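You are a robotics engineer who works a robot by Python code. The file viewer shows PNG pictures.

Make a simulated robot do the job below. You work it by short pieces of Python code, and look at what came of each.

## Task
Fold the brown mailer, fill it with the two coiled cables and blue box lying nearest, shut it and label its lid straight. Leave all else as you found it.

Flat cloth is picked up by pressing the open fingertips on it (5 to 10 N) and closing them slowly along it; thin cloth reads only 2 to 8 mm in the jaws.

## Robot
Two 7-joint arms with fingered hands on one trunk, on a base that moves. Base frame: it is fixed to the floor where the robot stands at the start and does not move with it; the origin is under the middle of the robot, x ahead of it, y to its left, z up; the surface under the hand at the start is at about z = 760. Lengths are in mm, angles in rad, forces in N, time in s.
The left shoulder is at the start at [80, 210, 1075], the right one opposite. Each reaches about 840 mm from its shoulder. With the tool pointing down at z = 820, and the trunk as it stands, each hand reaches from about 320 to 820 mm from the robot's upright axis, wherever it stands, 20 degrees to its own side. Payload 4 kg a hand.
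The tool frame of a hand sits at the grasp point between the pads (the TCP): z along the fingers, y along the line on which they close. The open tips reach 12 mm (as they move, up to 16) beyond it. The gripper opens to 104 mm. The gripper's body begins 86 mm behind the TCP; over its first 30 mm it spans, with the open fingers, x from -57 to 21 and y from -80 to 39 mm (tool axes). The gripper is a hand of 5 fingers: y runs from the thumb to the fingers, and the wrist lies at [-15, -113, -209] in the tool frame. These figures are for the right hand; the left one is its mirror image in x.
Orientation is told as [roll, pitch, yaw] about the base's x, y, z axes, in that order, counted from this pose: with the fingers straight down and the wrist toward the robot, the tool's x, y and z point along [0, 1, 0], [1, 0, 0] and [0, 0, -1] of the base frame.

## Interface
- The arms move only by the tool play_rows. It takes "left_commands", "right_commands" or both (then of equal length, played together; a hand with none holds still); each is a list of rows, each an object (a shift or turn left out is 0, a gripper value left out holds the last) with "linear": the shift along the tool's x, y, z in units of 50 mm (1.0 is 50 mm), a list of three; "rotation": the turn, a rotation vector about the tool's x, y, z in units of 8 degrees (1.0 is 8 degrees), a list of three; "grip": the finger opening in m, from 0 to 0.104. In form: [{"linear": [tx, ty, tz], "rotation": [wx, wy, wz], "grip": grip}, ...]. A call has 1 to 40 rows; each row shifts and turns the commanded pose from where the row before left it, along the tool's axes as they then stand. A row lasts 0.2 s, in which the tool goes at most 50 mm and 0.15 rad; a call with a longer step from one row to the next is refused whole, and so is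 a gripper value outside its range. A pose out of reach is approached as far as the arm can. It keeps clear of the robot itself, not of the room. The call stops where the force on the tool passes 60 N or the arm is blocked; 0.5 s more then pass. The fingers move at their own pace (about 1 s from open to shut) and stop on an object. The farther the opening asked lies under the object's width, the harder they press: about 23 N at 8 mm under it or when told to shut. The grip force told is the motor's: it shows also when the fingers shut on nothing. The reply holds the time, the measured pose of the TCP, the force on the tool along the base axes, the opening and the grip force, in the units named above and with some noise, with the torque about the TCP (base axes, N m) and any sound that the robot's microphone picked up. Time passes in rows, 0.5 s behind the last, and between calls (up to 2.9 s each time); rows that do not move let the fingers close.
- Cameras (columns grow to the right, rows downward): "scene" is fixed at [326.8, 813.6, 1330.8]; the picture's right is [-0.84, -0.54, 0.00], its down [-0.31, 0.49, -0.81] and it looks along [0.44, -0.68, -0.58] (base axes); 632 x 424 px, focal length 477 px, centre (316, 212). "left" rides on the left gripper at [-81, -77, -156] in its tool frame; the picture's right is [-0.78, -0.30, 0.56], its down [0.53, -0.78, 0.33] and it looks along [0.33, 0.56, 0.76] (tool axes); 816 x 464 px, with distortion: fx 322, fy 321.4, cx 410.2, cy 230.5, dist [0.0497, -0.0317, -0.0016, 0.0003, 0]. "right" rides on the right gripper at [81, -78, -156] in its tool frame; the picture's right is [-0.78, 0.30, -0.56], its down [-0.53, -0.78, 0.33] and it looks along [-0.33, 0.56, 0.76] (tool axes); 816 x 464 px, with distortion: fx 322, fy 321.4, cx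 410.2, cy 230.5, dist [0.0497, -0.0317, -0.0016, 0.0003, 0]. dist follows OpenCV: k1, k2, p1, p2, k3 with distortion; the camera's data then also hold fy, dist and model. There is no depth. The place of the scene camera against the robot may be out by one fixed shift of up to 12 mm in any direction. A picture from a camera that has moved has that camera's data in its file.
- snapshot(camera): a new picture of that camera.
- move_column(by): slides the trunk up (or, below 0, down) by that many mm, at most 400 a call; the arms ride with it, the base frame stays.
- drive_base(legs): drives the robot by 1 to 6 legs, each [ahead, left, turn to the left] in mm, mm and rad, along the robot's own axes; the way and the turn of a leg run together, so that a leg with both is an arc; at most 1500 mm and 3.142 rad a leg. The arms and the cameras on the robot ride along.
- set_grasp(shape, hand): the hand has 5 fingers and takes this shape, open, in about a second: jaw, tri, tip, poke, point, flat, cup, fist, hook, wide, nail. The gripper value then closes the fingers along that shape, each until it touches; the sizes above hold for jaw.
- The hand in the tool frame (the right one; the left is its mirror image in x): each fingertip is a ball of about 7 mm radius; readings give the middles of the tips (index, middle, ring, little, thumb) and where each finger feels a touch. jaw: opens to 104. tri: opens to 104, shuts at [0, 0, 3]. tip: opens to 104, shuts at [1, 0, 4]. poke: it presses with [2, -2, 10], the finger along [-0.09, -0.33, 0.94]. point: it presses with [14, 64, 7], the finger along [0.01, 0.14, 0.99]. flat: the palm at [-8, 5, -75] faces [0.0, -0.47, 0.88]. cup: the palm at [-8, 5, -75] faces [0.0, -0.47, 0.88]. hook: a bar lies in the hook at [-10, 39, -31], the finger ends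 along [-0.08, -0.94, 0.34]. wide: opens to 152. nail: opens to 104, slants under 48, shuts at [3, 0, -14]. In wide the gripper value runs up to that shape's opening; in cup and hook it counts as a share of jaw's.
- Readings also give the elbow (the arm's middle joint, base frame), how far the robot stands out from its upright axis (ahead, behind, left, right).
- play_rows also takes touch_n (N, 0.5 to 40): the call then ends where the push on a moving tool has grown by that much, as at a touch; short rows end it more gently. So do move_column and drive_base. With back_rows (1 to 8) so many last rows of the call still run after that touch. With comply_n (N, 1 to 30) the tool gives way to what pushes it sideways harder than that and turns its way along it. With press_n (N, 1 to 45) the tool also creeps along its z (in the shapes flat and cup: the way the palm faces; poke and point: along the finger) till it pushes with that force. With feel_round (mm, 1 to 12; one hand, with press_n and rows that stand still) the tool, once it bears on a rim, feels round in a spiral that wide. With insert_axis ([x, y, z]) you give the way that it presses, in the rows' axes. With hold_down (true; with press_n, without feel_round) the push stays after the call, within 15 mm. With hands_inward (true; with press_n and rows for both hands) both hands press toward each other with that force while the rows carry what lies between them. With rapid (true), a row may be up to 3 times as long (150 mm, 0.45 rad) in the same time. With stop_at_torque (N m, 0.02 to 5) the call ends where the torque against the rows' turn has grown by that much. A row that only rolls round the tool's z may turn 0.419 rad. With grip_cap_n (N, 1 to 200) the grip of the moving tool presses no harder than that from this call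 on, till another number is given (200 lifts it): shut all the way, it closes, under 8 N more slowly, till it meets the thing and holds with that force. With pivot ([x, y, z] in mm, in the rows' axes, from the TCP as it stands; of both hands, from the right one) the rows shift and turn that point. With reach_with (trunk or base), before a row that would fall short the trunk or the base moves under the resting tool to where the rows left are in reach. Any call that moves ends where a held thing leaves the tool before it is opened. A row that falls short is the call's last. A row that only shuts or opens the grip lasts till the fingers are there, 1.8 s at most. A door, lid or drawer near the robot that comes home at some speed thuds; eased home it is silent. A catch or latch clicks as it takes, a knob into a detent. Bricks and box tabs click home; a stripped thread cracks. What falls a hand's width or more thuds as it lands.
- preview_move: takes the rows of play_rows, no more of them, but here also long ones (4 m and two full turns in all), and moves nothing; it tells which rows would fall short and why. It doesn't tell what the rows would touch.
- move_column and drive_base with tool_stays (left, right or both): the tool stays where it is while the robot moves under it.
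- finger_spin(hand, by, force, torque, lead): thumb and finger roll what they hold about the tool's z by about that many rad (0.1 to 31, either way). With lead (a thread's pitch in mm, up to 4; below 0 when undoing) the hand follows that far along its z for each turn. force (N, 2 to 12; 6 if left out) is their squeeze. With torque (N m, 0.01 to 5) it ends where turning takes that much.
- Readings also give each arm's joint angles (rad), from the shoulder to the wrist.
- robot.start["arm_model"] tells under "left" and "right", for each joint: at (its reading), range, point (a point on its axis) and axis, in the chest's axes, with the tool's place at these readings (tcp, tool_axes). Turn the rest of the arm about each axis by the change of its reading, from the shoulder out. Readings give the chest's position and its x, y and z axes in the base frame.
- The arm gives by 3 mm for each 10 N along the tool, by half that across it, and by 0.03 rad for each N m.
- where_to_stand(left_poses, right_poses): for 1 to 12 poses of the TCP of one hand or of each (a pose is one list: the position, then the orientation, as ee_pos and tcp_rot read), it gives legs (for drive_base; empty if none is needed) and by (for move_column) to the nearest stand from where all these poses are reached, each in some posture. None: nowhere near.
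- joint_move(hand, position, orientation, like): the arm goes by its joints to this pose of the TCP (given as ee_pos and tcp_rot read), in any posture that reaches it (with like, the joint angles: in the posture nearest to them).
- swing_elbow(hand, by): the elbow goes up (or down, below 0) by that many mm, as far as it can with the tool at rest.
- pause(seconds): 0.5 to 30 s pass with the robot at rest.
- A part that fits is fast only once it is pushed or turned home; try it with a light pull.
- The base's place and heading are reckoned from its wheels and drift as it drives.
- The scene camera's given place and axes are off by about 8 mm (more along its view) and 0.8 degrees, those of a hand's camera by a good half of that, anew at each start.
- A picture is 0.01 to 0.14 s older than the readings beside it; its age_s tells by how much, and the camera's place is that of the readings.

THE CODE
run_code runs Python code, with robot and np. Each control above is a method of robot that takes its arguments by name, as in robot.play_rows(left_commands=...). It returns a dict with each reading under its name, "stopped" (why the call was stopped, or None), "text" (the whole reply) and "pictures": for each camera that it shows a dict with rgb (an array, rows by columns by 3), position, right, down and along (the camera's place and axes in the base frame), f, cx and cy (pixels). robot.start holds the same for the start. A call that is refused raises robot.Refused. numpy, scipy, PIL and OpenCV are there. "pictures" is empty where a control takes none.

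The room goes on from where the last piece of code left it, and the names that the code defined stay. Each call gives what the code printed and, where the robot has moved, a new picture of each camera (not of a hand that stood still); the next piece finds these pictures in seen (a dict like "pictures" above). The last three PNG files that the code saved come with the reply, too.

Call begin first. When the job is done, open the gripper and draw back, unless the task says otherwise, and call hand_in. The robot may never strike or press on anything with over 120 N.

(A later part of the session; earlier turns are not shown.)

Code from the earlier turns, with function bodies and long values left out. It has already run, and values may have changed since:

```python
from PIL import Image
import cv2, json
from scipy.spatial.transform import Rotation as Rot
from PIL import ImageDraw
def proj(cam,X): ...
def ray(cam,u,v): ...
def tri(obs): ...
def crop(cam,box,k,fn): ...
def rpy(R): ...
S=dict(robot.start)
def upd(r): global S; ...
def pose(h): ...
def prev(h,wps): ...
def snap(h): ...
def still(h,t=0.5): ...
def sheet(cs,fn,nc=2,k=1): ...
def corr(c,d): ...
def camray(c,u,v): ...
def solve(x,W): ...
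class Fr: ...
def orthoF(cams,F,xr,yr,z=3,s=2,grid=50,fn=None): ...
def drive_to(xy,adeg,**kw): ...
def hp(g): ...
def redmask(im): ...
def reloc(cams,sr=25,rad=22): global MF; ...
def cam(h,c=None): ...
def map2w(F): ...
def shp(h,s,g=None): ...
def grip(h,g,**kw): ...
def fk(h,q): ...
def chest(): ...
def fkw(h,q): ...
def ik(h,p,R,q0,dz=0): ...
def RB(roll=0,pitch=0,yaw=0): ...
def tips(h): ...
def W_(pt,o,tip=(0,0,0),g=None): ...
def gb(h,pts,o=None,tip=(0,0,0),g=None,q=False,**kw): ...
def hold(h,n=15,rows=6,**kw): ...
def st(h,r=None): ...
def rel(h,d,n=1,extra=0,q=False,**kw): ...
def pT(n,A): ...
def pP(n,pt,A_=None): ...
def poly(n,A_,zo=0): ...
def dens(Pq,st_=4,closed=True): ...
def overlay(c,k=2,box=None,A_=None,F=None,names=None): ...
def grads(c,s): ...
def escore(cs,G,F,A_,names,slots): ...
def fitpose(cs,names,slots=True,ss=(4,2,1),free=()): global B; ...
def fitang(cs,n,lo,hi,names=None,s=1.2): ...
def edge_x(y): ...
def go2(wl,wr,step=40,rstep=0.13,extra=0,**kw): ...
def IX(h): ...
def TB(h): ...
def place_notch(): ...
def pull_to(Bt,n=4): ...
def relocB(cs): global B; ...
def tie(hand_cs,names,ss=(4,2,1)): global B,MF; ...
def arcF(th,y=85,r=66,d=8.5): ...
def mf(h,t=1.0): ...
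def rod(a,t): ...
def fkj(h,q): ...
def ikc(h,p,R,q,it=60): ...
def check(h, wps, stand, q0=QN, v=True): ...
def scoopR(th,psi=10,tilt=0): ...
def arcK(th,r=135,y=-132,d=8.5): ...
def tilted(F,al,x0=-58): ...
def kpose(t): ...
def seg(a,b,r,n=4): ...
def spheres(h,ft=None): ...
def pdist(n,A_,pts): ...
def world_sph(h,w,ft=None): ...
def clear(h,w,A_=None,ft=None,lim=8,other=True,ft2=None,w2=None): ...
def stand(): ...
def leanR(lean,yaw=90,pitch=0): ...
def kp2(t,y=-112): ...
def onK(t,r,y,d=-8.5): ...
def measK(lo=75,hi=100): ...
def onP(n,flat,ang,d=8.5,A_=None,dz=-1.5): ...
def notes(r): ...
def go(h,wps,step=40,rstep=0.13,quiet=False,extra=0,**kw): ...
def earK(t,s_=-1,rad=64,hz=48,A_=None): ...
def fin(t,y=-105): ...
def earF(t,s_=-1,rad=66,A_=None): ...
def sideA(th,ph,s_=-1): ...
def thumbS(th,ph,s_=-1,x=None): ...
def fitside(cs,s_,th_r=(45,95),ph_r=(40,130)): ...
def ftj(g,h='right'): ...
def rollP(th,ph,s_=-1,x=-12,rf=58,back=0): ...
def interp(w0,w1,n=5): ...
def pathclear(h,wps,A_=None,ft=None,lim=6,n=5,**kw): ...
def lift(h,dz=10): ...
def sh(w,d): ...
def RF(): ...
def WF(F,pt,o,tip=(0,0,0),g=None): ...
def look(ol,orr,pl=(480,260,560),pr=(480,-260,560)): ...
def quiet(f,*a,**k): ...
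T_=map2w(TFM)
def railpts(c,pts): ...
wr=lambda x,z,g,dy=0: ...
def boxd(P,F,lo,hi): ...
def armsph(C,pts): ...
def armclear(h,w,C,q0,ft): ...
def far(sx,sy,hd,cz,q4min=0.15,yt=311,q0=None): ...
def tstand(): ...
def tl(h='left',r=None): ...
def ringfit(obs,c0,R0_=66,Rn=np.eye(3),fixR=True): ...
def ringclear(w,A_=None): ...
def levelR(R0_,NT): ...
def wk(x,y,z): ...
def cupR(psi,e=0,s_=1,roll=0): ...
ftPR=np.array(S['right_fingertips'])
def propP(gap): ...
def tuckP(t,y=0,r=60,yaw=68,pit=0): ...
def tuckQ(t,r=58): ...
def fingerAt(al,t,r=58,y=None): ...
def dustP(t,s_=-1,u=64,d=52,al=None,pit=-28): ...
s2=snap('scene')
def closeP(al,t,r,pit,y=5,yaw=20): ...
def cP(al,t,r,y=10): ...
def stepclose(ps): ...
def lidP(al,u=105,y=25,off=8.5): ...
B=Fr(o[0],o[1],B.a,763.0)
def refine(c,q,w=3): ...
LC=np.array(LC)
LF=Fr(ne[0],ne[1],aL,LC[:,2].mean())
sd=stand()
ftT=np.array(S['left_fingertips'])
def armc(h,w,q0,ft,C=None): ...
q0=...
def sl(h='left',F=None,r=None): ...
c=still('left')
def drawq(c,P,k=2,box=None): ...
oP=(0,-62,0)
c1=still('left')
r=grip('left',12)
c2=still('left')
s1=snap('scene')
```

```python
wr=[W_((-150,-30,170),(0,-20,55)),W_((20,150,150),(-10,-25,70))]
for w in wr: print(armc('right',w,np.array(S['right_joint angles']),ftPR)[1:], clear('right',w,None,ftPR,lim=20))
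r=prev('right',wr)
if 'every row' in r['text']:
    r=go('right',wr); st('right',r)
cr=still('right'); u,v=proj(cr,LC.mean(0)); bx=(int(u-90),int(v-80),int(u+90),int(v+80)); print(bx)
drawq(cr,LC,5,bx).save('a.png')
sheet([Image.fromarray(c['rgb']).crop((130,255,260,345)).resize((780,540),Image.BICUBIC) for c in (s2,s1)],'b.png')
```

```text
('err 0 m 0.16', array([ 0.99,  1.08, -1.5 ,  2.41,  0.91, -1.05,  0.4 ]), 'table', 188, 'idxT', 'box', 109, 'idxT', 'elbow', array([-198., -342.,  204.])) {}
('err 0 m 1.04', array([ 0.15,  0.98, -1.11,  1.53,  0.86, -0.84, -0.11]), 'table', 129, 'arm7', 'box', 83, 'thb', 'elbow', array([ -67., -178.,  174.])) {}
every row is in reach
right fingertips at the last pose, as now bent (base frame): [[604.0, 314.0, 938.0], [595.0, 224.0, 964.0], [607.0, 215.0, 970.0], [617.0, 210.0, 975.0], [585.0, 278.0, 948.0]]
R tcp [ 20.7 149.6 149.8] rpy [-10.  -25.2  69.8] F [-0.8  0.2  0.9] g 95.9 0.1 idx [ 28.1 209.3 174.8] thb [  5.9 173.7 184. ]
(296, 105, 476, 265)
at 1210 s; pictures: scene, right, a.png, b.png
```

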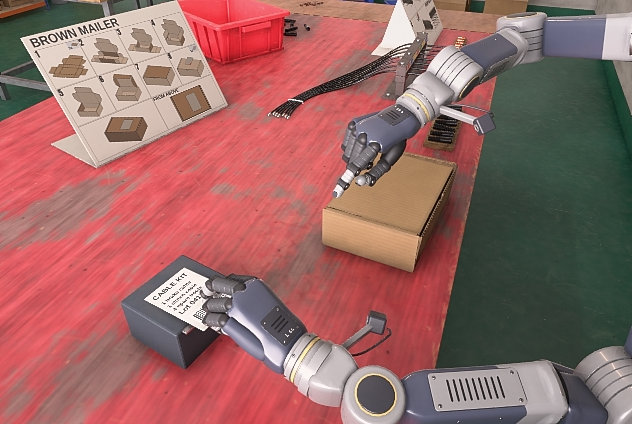

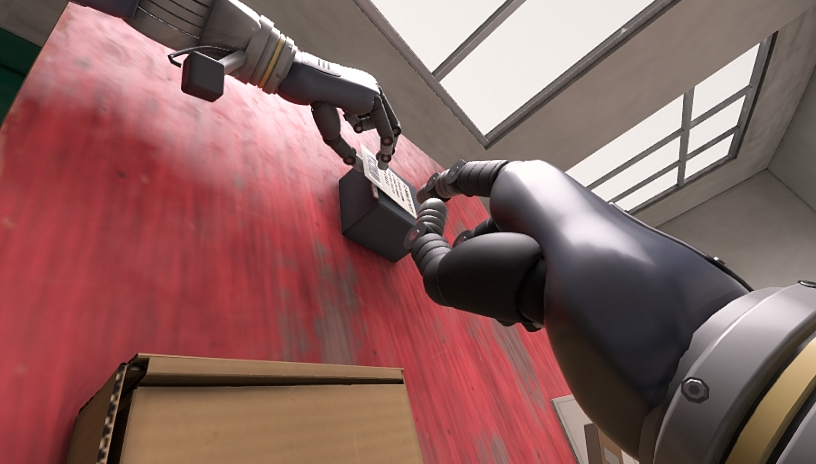

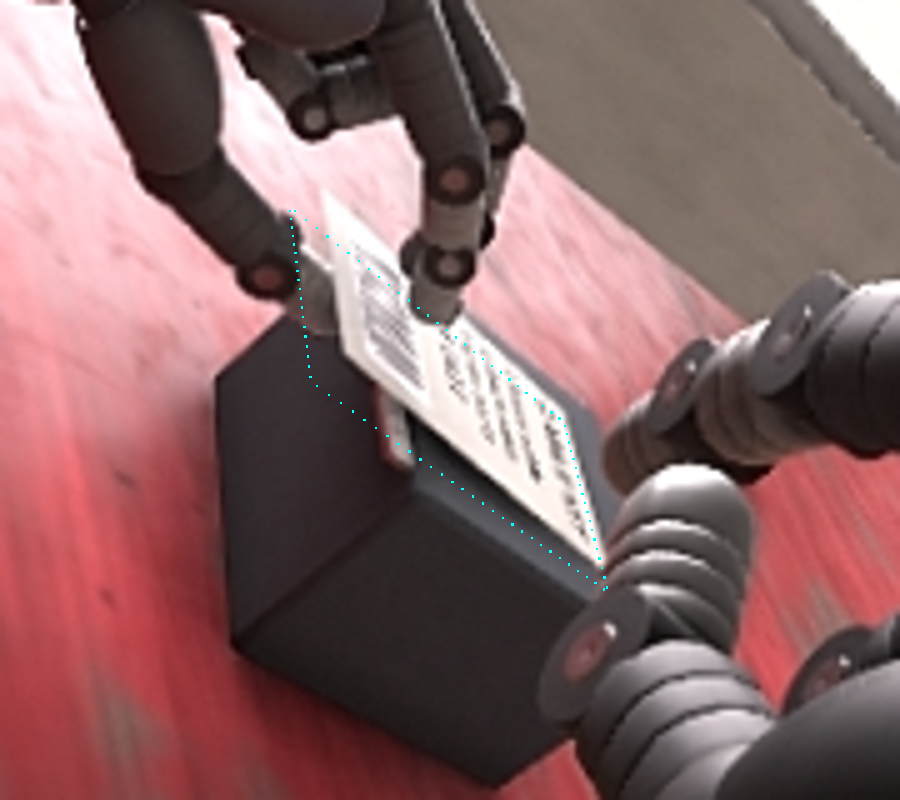

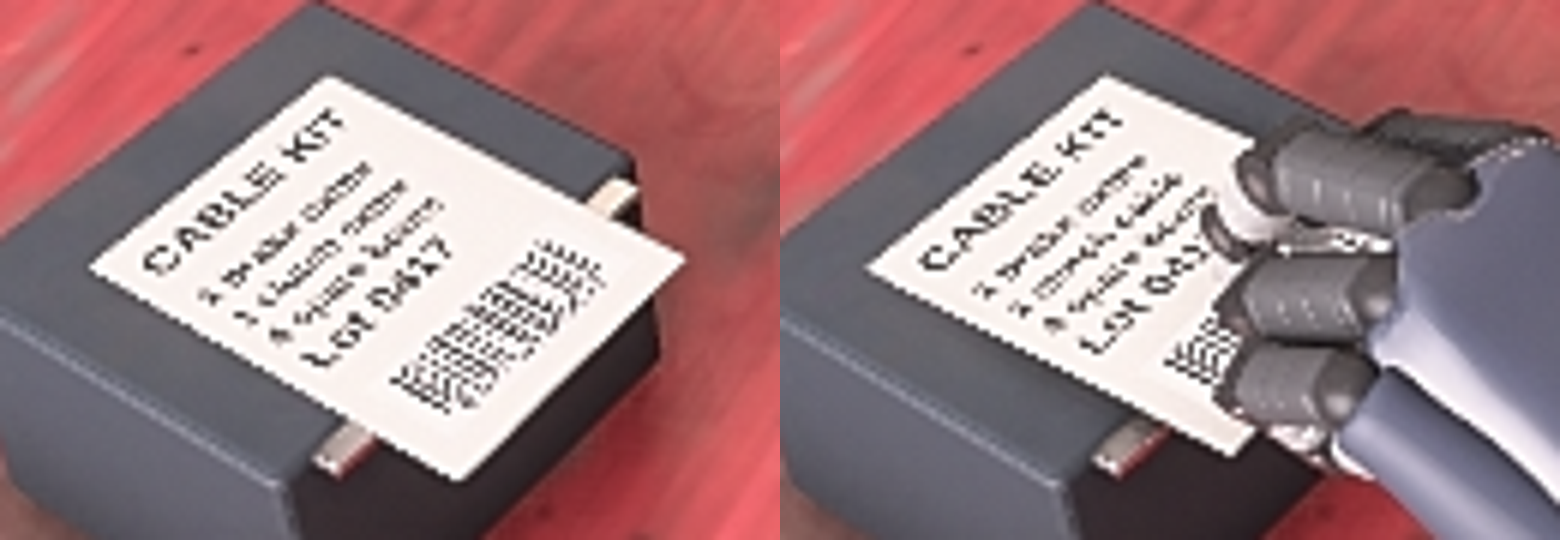

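```python
piv=np.array([116.5,0,1.5])
def arcT(tcp,a,adv=0):
    v=np.array(tcp,float)-piv+[adv,0,0]; return piv+Rot.from_euler('y',a,degrees=True).apply(v)
t00=[13,0,11]
ws=[WF(LF,arcT(t00,a,adv),(0,pit,0)) for a,adv,pit in [(3,1,-63),(6,2,-65),(10,3,-68)]]
print([LF.l(w[0]).round(1) for w in ws]); print(armc('left',ws[-1],np.array(S['left_joint angles']),ftT)[1:])
r=go('left',ws,step=2,rstep=0.02,touch_n=6); sl(r=r)
cr=still('right'); c2=snap('left')
sheet([drawq(cr,LC,4,(296,105,476,265)),drawq(c2,LC,2.5,(300,160,620,420))],'a.png')
```

```text
[array([14.6, -0. , 16.4]), array([16.5,  0. , 21.6]), array([19.2,  0. , 28.3])]
('err 0 m 1.07', array([ 0.37,  0.37,  0.44,  1.22,  1.75, -0.93, -1.79]), 'table', 24, 'arm15', 'box', 178, 'cam', 'elbow', array([-163.,  336.,   60.]))
tcp [19.3  0.2 27.2] [  0.2 -67.4  -0.2] idx [27.4 -8.8 37.4] mid [27.8  8.9 37.5] thb [16.   0.8 13. ] F [-0.3 -0.2  0.1] 12.4 0.2 None None
at 1213 s; pictures: scene, left, a.png
```

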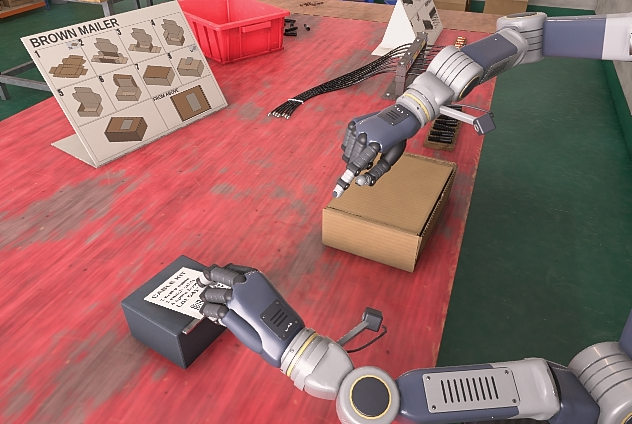

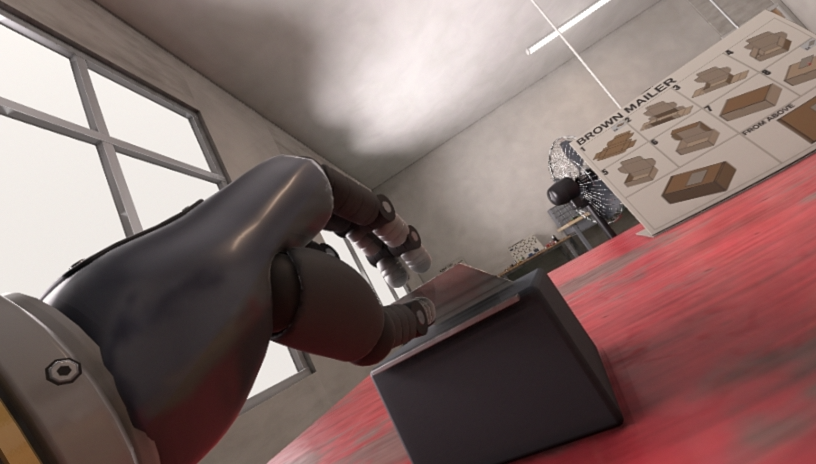

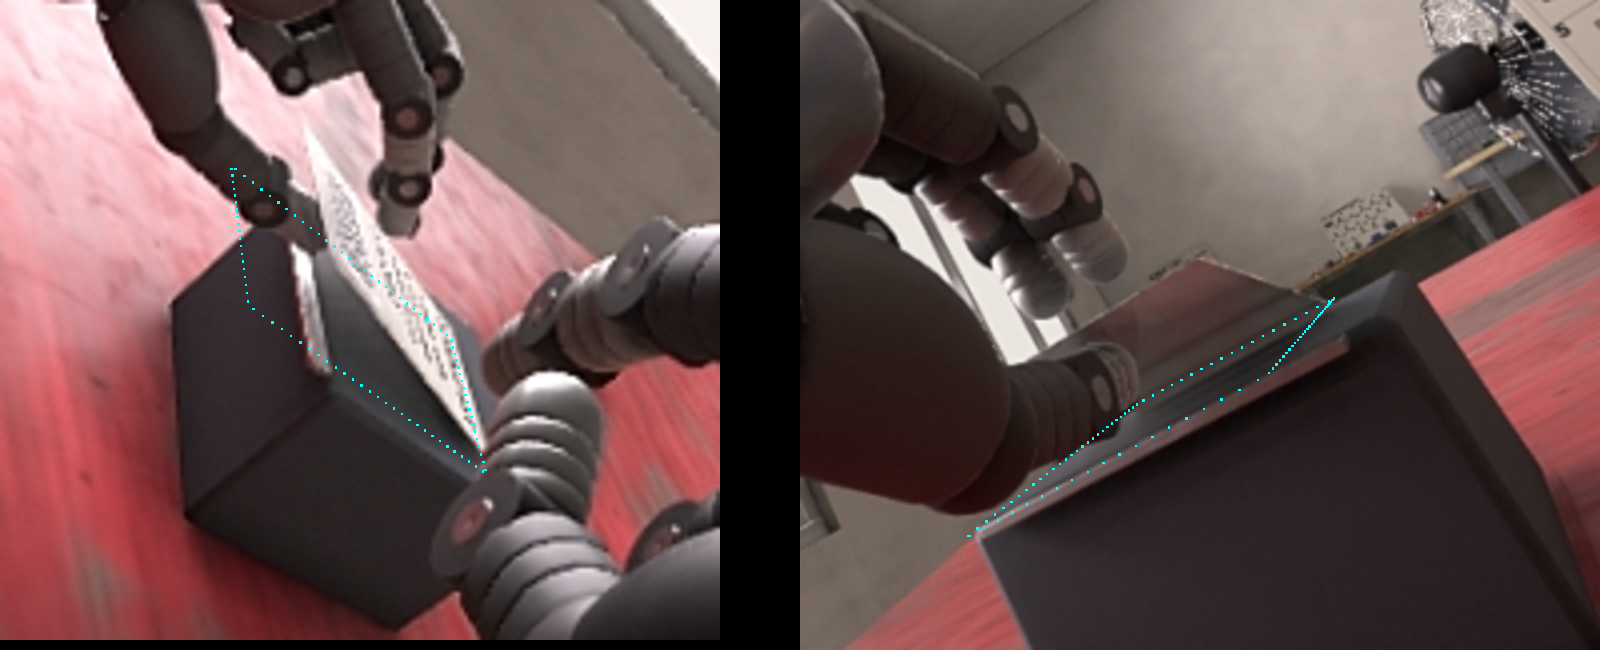

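```python
r=grip('left',0,grip_cap_n=5); r=upd(robot.pause(seconds=1)); sl(r=r); print(r['left_fingertips'],r['left_mean force'])
cr=snap('right'); c2=snap('left')
sheet([drawq(cr,LC,4,(296,105,476,265)),drawq(c2,LC,2.5,(300,160,620,420))],'a.png')
```

```text
tcp [19.2  0.3 27.3] [  0.2 -67.5  -0.2] idx [24.4 -8.8 29.7] mid [24.8  9.6 30.2] thb [19.4  0.3 19.6] F [-0.8  0.2  0.3] 0.0 4.5 [[-9.3, -0.9, 4.5], [9.6, -0.4, 4.6], None, None, [-0.3, -0.7, 1.0]] None
[[-9.1, 4.2, 3.9], [9.3, 4.8, 4.1], [24.6, -6.1, -63.8], [36.9, -5.9, -69.8], [-0.1, -7.0, 3.2]] [0.09, 0.06, 0.12]
at 1215 s; pictures: scene, left, a.png
```

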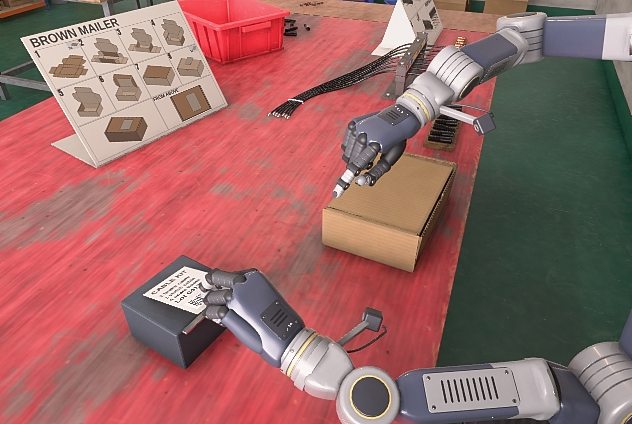

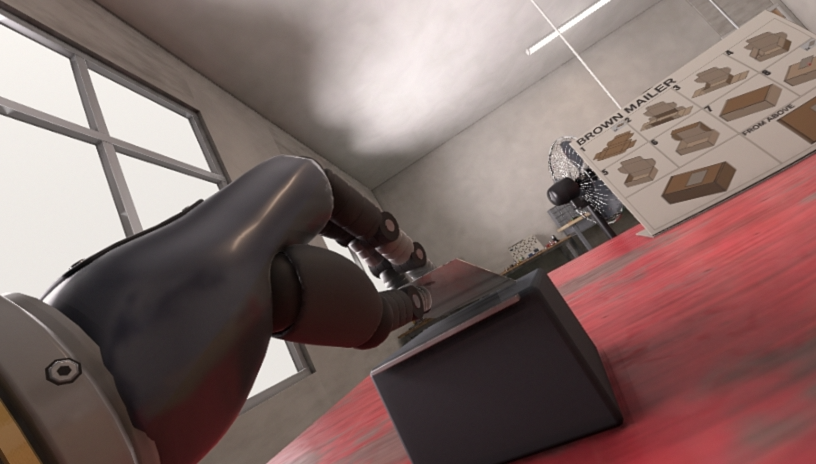

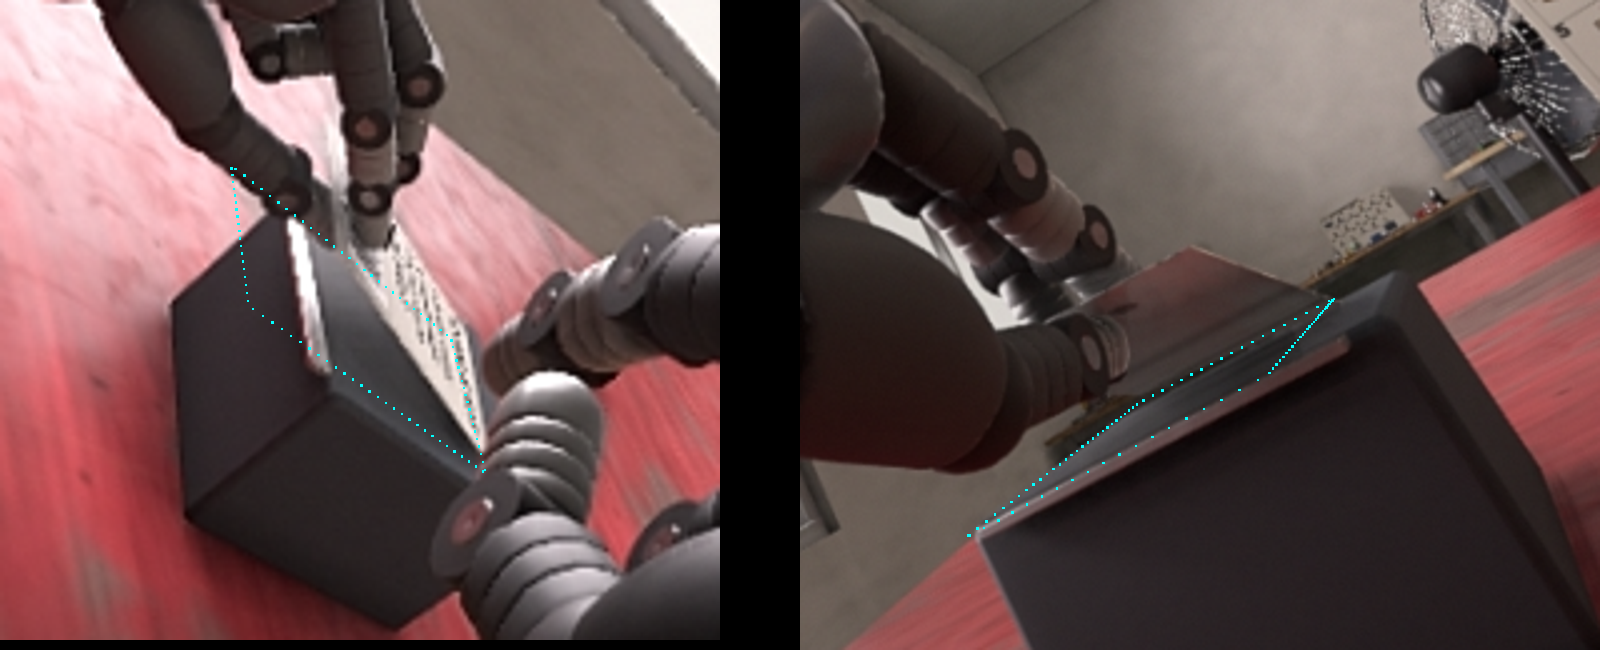

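```python
ims=[]
for p in [(21,0,42),(21,0,58),(18,0,80)]:
    r=go('left',[WF(LF,p,(0,-67.5,0))],step=3,extra=2,quiet=True); sl(r=r); print(r['left_mean force'])
    cr=snap('right'); c2=snap('left'); ims+=[drawq(cr,LC,3,(296,75,476,265)),drawq(c2,LC,2.2,(300,160,620,420))]
    if r['stopped']: break
sheet(ims[0::2]+ims[1::2],'a.png',nc=len(ims)//2,k=0.8)
```

```text
tcp [20.8 -0.2 42. ] [  0.3 -67.4  -0.2] idx [26.  -9.3 44.4] mid [26.4  9.1 44.9] thb [21.  -0.3 34.3] F [ 0.8 -0.7 -0.6] 0.0 5.2 [[-9.3, -0.7, 4.4], [9.3, 0.1, 4.2], None, None, [0.4, -1.6, 2.5]] None
[0.31, -0.04, 0.11]
tcp [20.8 -1.1 57.6] [ -0.1 -68.    0.4] idx [ 26.  -10.2  60.1] mid [26.4  8.2 60.5] thb [21.1 -1.2 49.9] F [-0.7 -0.3 -1. ] 0.0 4.6 [[-8.7, -1.4, 3.9], [9.4, 0.0, 3.5], None, None, [-0.5, -1.0, 3.0]] None
[-0.32, 0.06, -0.06]
tcp [19.2  1.3 81.7] [ -0.1 -67.6  -0.2] idx [24.3 -7.8 84.1] mid [24.8 10.6 84.6] thb [19.4  1.2 74. ] F [ 0.6 -0.3 -0.3] 0.0 4.8 [[-8.9, -0.5, 4.2], [10.0, -0.3, 4.0], None, None, [-0.3, -1.6, 2.7]] None
[0.37, -0.23, 0.17]
at 1220 s; pictures: scene, left, a.png
```

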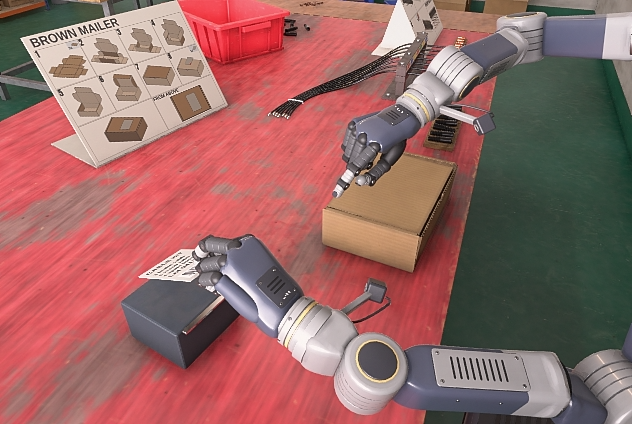

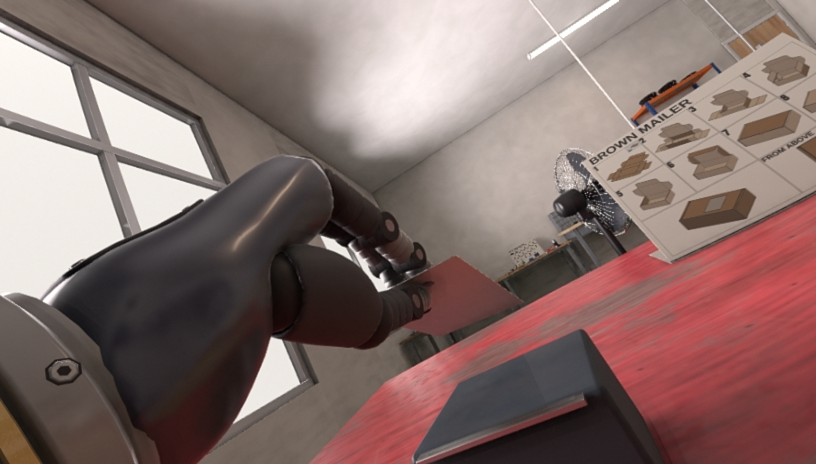

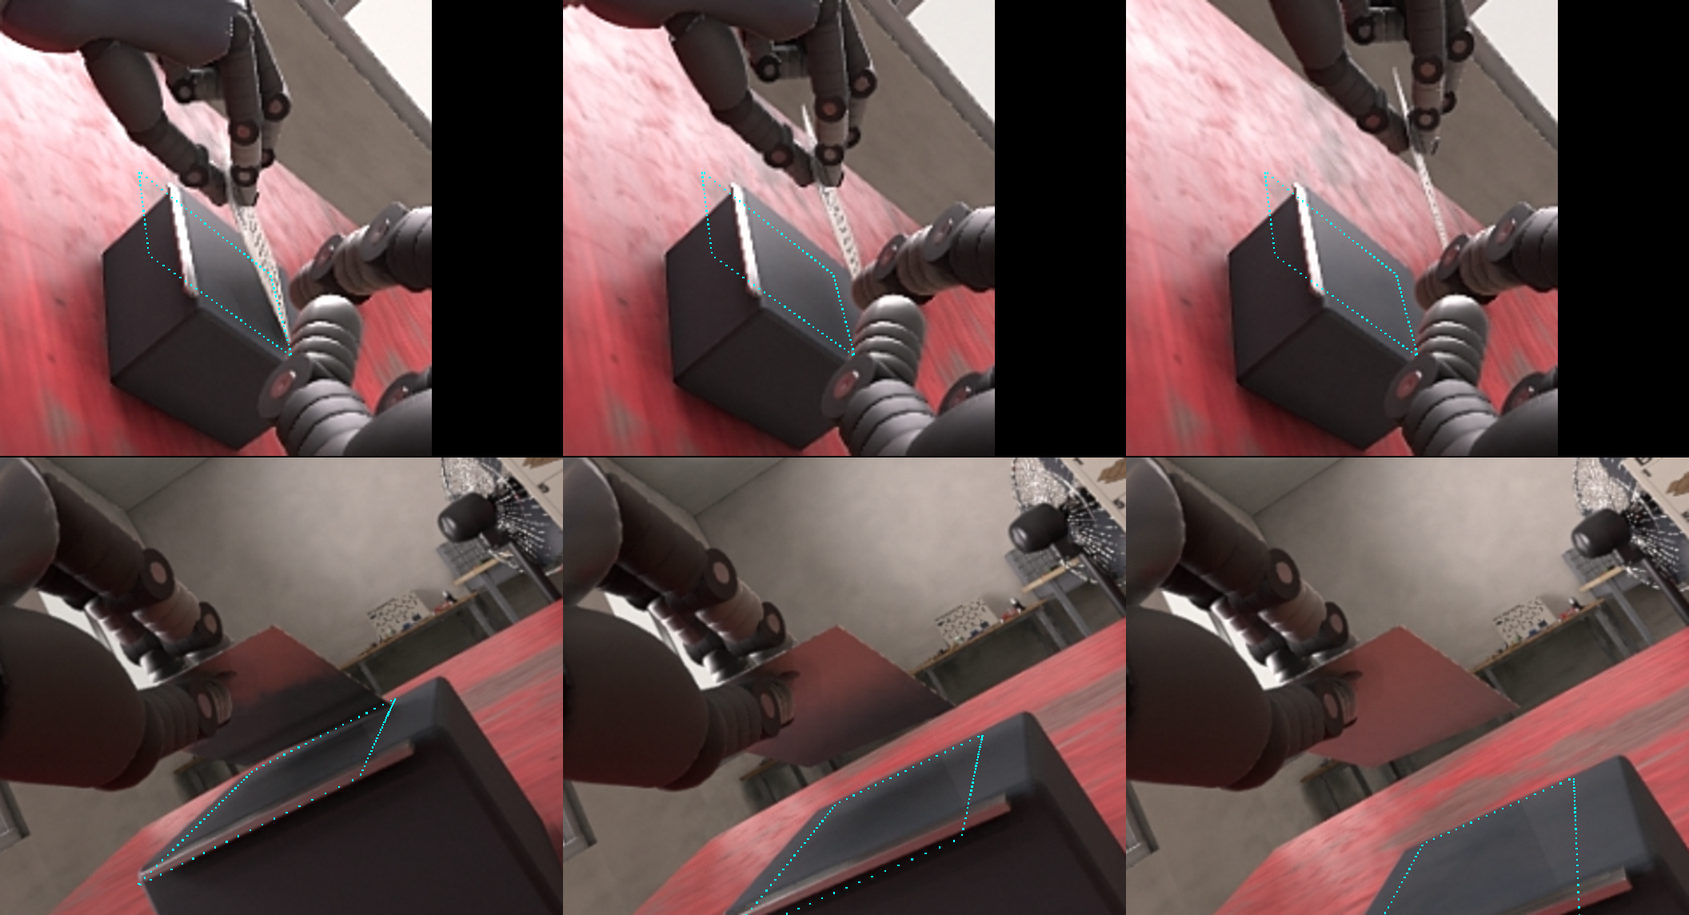

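```python
cL=snap('left'); sL=snap('scene')
Xb,e=tri([(cL,745,68),(sL,188,102)]) if False else (None,None)
wr=[W_((150,-20,200),(0,-20,20)),W_((330,-60,190),(0,-30,-5))]
for w in wr: print(armc('right',w,np.array(S['right_joint angles']),ftPR)[1:])
print(T_.l(wr[-1][0]).round())
r=prev('right',wr)
if 'every row' in r['text']:
    r=go('right',wr); st('right',r)
cb=still('right'); Image.fromarray(cb['rgb']).resize((1632,928),Image.BICUBIC).save('a.png')
```

```text
('err 0 m 0.89', array([ 0.34,  1.23, -1.13,  1.46,  0.58, -1.12,  0.64]), 'table', 189, 'arm7', 'box', 144, 'thb', 'elbow', array([ -54., -235.,  240.]))
('err 0 m 0.53', array([-0.09,  1.31, -0.8 ,  0.57, -0.02, -0.79,  0.87]), 'table', 200, 'arm7', 'box', 135, 'arm7', 'elbow', array([ -13., -115.,  257.]))
[456. -17. 190.]
every row is in reach
right fingertips at the last pose, as now bent (base frame): [[986.0, 92.0, 987.0], [896.0, 67.0, 1002.0], [891.0, 52.0, 1005.0], [890.0, 40.0, 1008.0], [944.0, 96.0, 994.0]]
R tcp [331.1 -59.8 191.7] rpy [ -0.3 -29.7  -4.8] F [-0.2 -0.9  0.4] g 95.9 0.1 idx [387.3 -50.6 223.2] thb [345.6 -43.  230.1]
at 1223 s; pictures: scene, right, a.png
```

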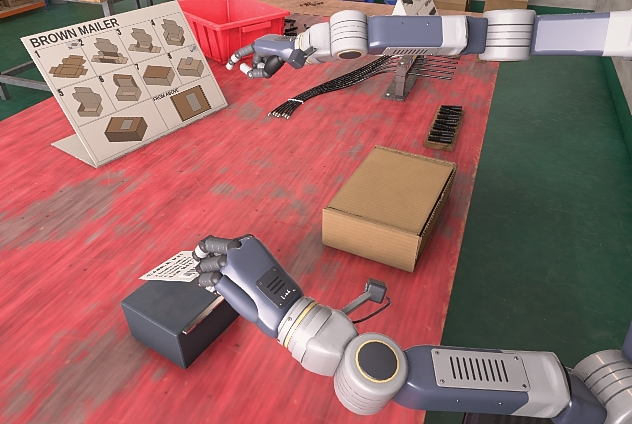

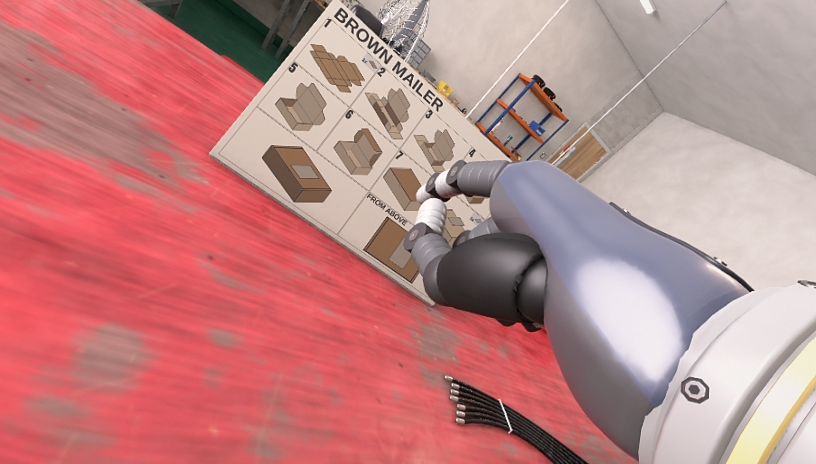

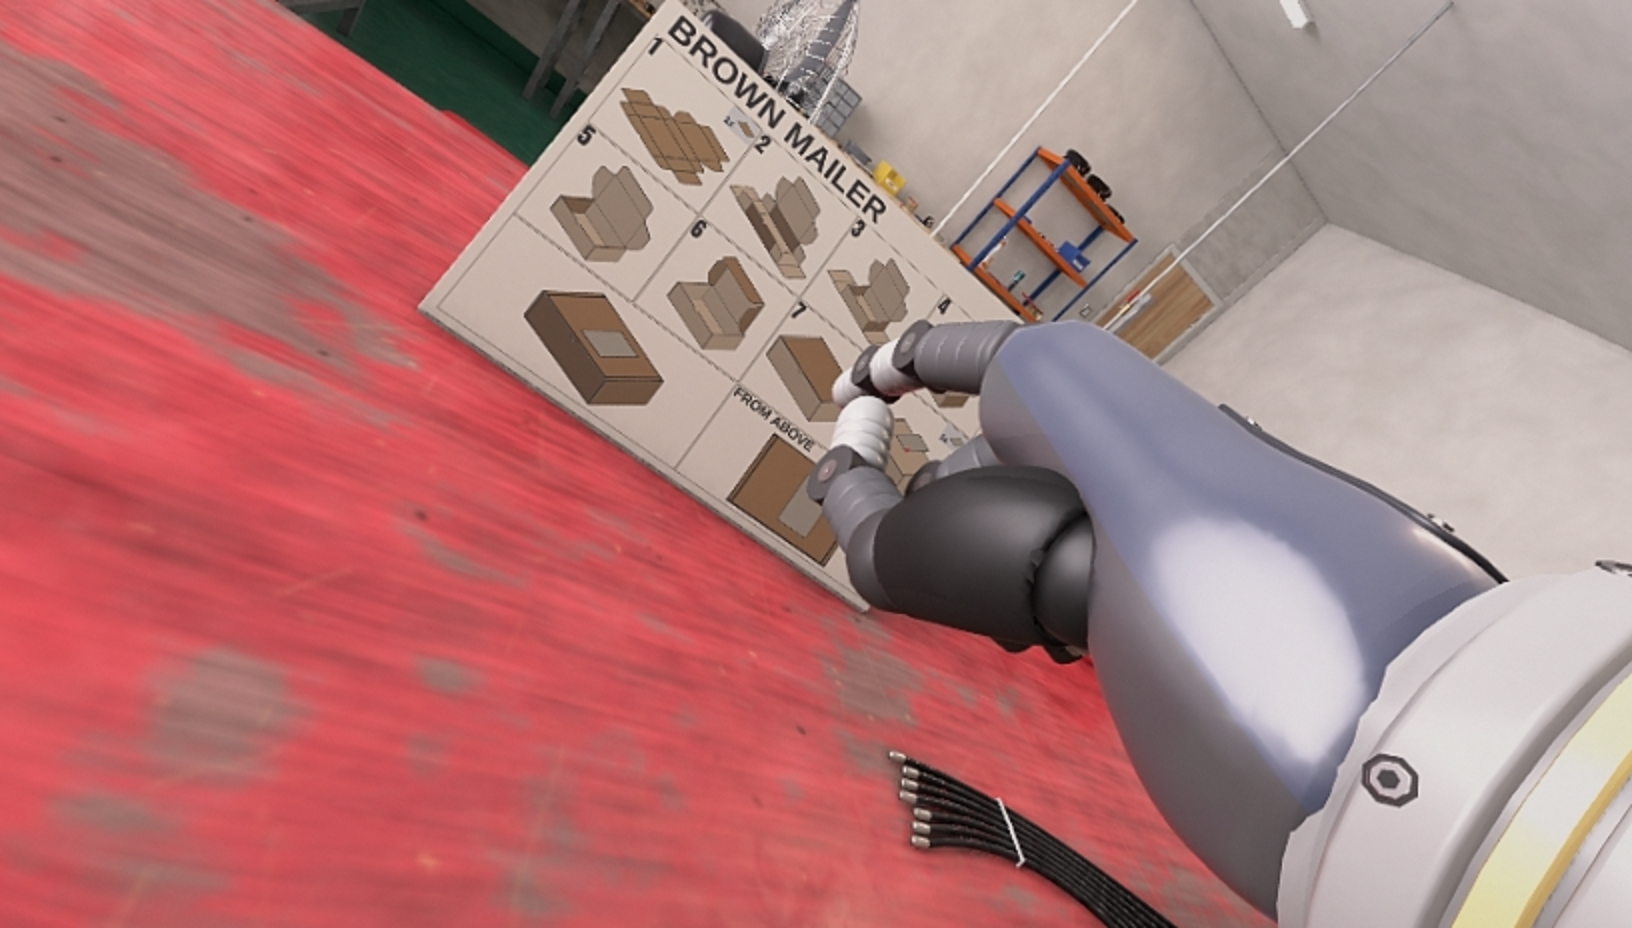

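```python
w=W_((335,-90,200),(0,-28,-25)); r=prev('right',[w])
if 'every row' in r['text']: r=go('right',[w]); st('right',r)
cb=still('right'); Image.fromarray(cb['rgb']).resize((1632,928),Image.BICUBIC).save('a.png')
```

```text
every row is in reach
right fingertips at the last pose, as now bent (base frame): [[995.0, 43.0, 993.0], [903.0, 49.0, 1011.0], [893.0, 37.0, 1014.0], [888.0, 26.0, 1018.0], [958.0, 60.0, 1002.0]]
R tcp [335.5 -86.8 199.6] rpy [  0.2 -27.8 -25.1] F [-0.1 -0.1 -0.7] g 95.9 0.1 idx [392.3 -98.1 229.4] thb [356.  -76.9 237.7]
at 1225 s; pictures: scene, right, a.png
```

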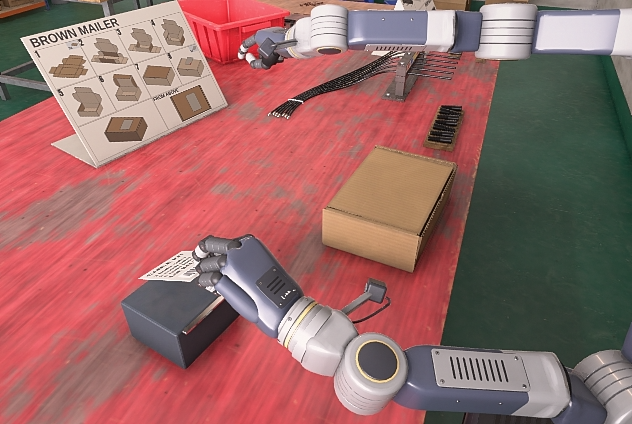

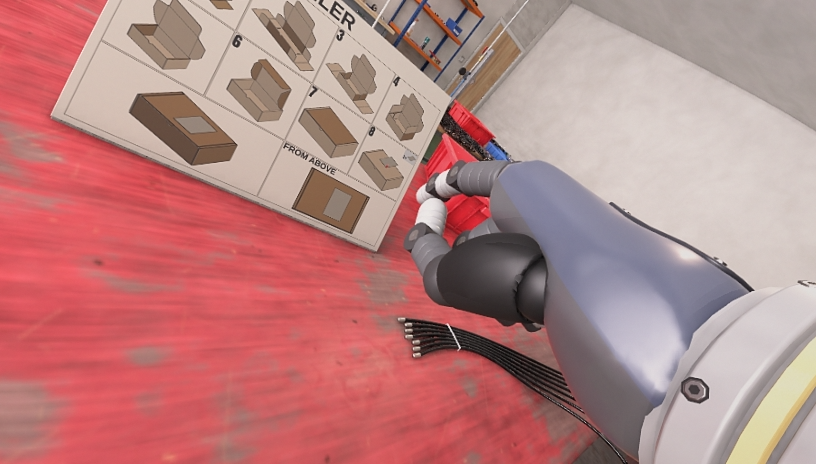

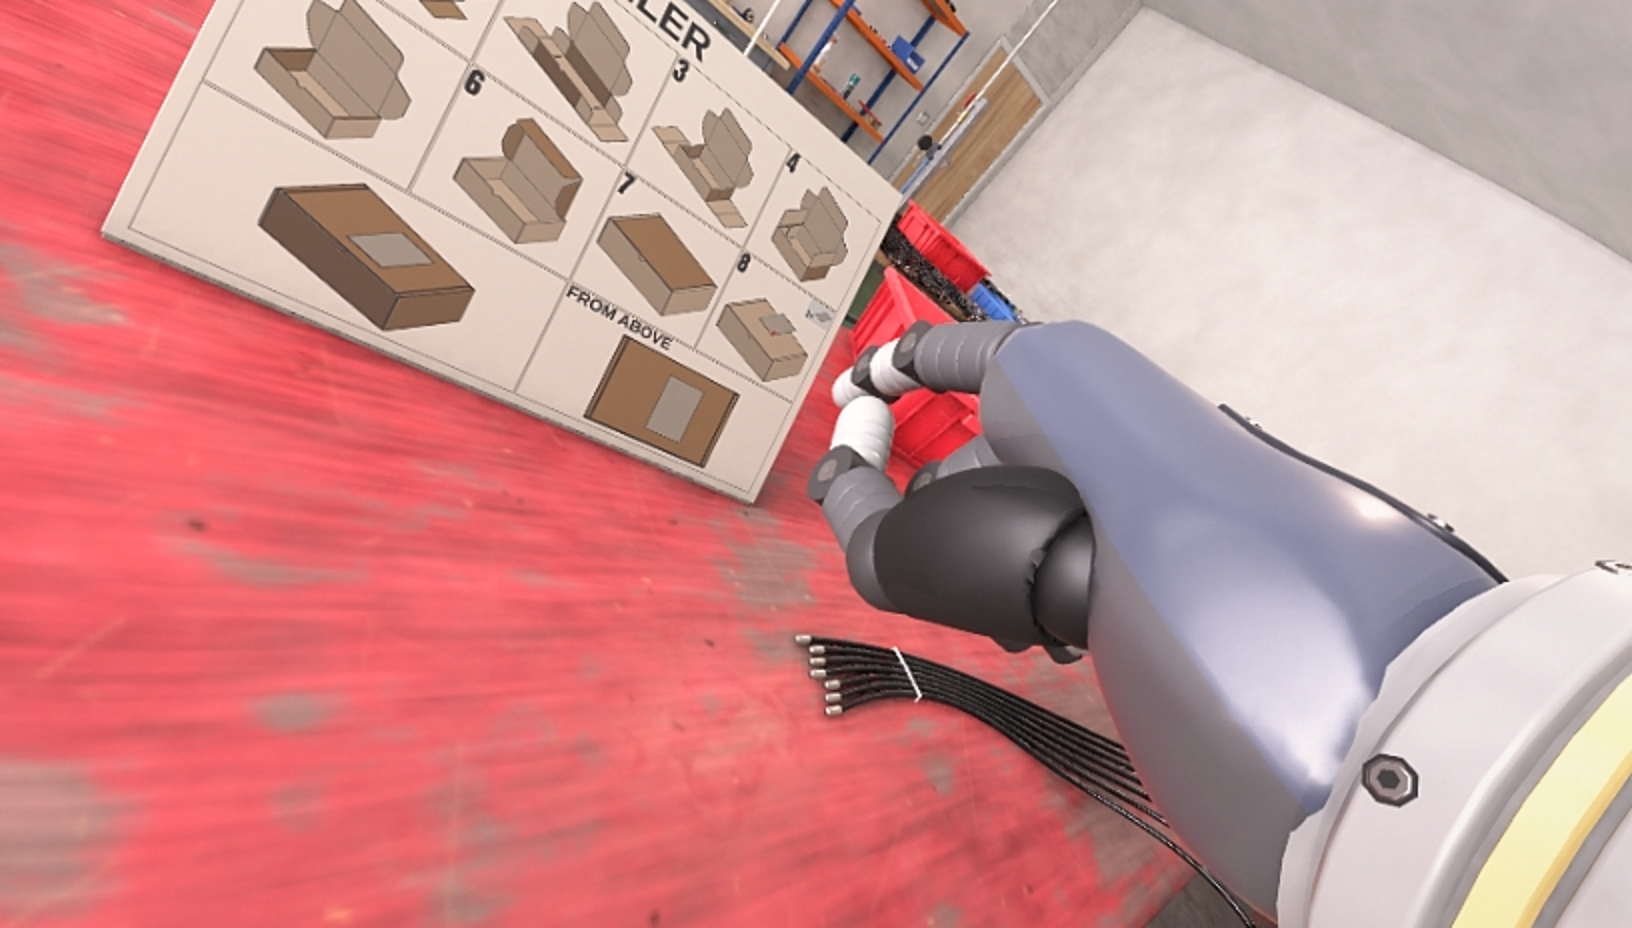

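```python
X1,e1=tri([(cb,104/2,235/2),(sL,96,167)]); X2,e2=tri([(cb,752/2,503/2),(sL,228,105)]); X3,e3=tri([(cb,905/2,192/2),(sL,179,1)]); print(X1,X2,X3,e1,e2,e3)
# plane-rectify through homography on the top view's outer corners
def und(c,P): 
    d=np.array([ray(c,*p) for p in P]); return np.c_[d@c['right']/(d@c['along']),d@c['down']/(d@c['along'])]
src=np.array([(624,335),(740,395),(705,467),(584,416)])/2-0.25
Hh=cv2.getPerspectiveTransform(np.float32([(-129.5,-86),(129.5,-86),(129.5,86),(-129.5,86)]),np.float32(und(cb,src)))
def rect(xr,yr,s):
    xs=np.arange(*xr,1/s); ys=np.arange(*yr,1/s); Xg,Yg=np.meshgrid(xs,ys); q=np.stack([Xg,Yg,np.ones_like(Xg)],-1)@Hh.T; q=q[...,:2]/q[...,2:]
    P=cb['position']+300*(cb['along']+q[...,:1]*cb['right']+q[...,1:]*cb['down']); uv=proj(cb,P).astype(np.float32)
    return Image.fromarray(cv2.remap(np.ascontiguousarray(cb['rgb']),uv[...,0],uv[...,1],cv2.INTER_CUBIC))
im=rect((-160,160),(-110,110),3.5); d=ImageDraw.Draw(im,'RGBA')
for x in range(-140,160,20): d.line([((x+160)*3.5,0),((x+160)*3.5,25)],fill=(0,0,255,255)); d.text(((x+160)*3.5+2,26),str(x),fill=(0,0,255,255))
for y in range(-100,110,20): d.line([(0,(y+110)*3.5),(25,(y+110)*3.5)],fill=(0,0,255,255)); d.text((27,(y+110)*3.5),str(y),fill=(0,0,255,255))
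im.save('a.png'); rect((-900,280),(-420,150),1.4).save('b.png')
```

```text
[1253.48441601  285.5437941   769.35666533] [1192.1296318 -106.6089664  794.9964139] [1397.53222139 -164.71394996 1031.70311206] [8.617418014373401, 8.61741801437328] [8.641177678582272, 8.641177678582284] [3.632658491652132, 3.6326584916517555]
at 1225 s; pictures: a.png, b.png
```

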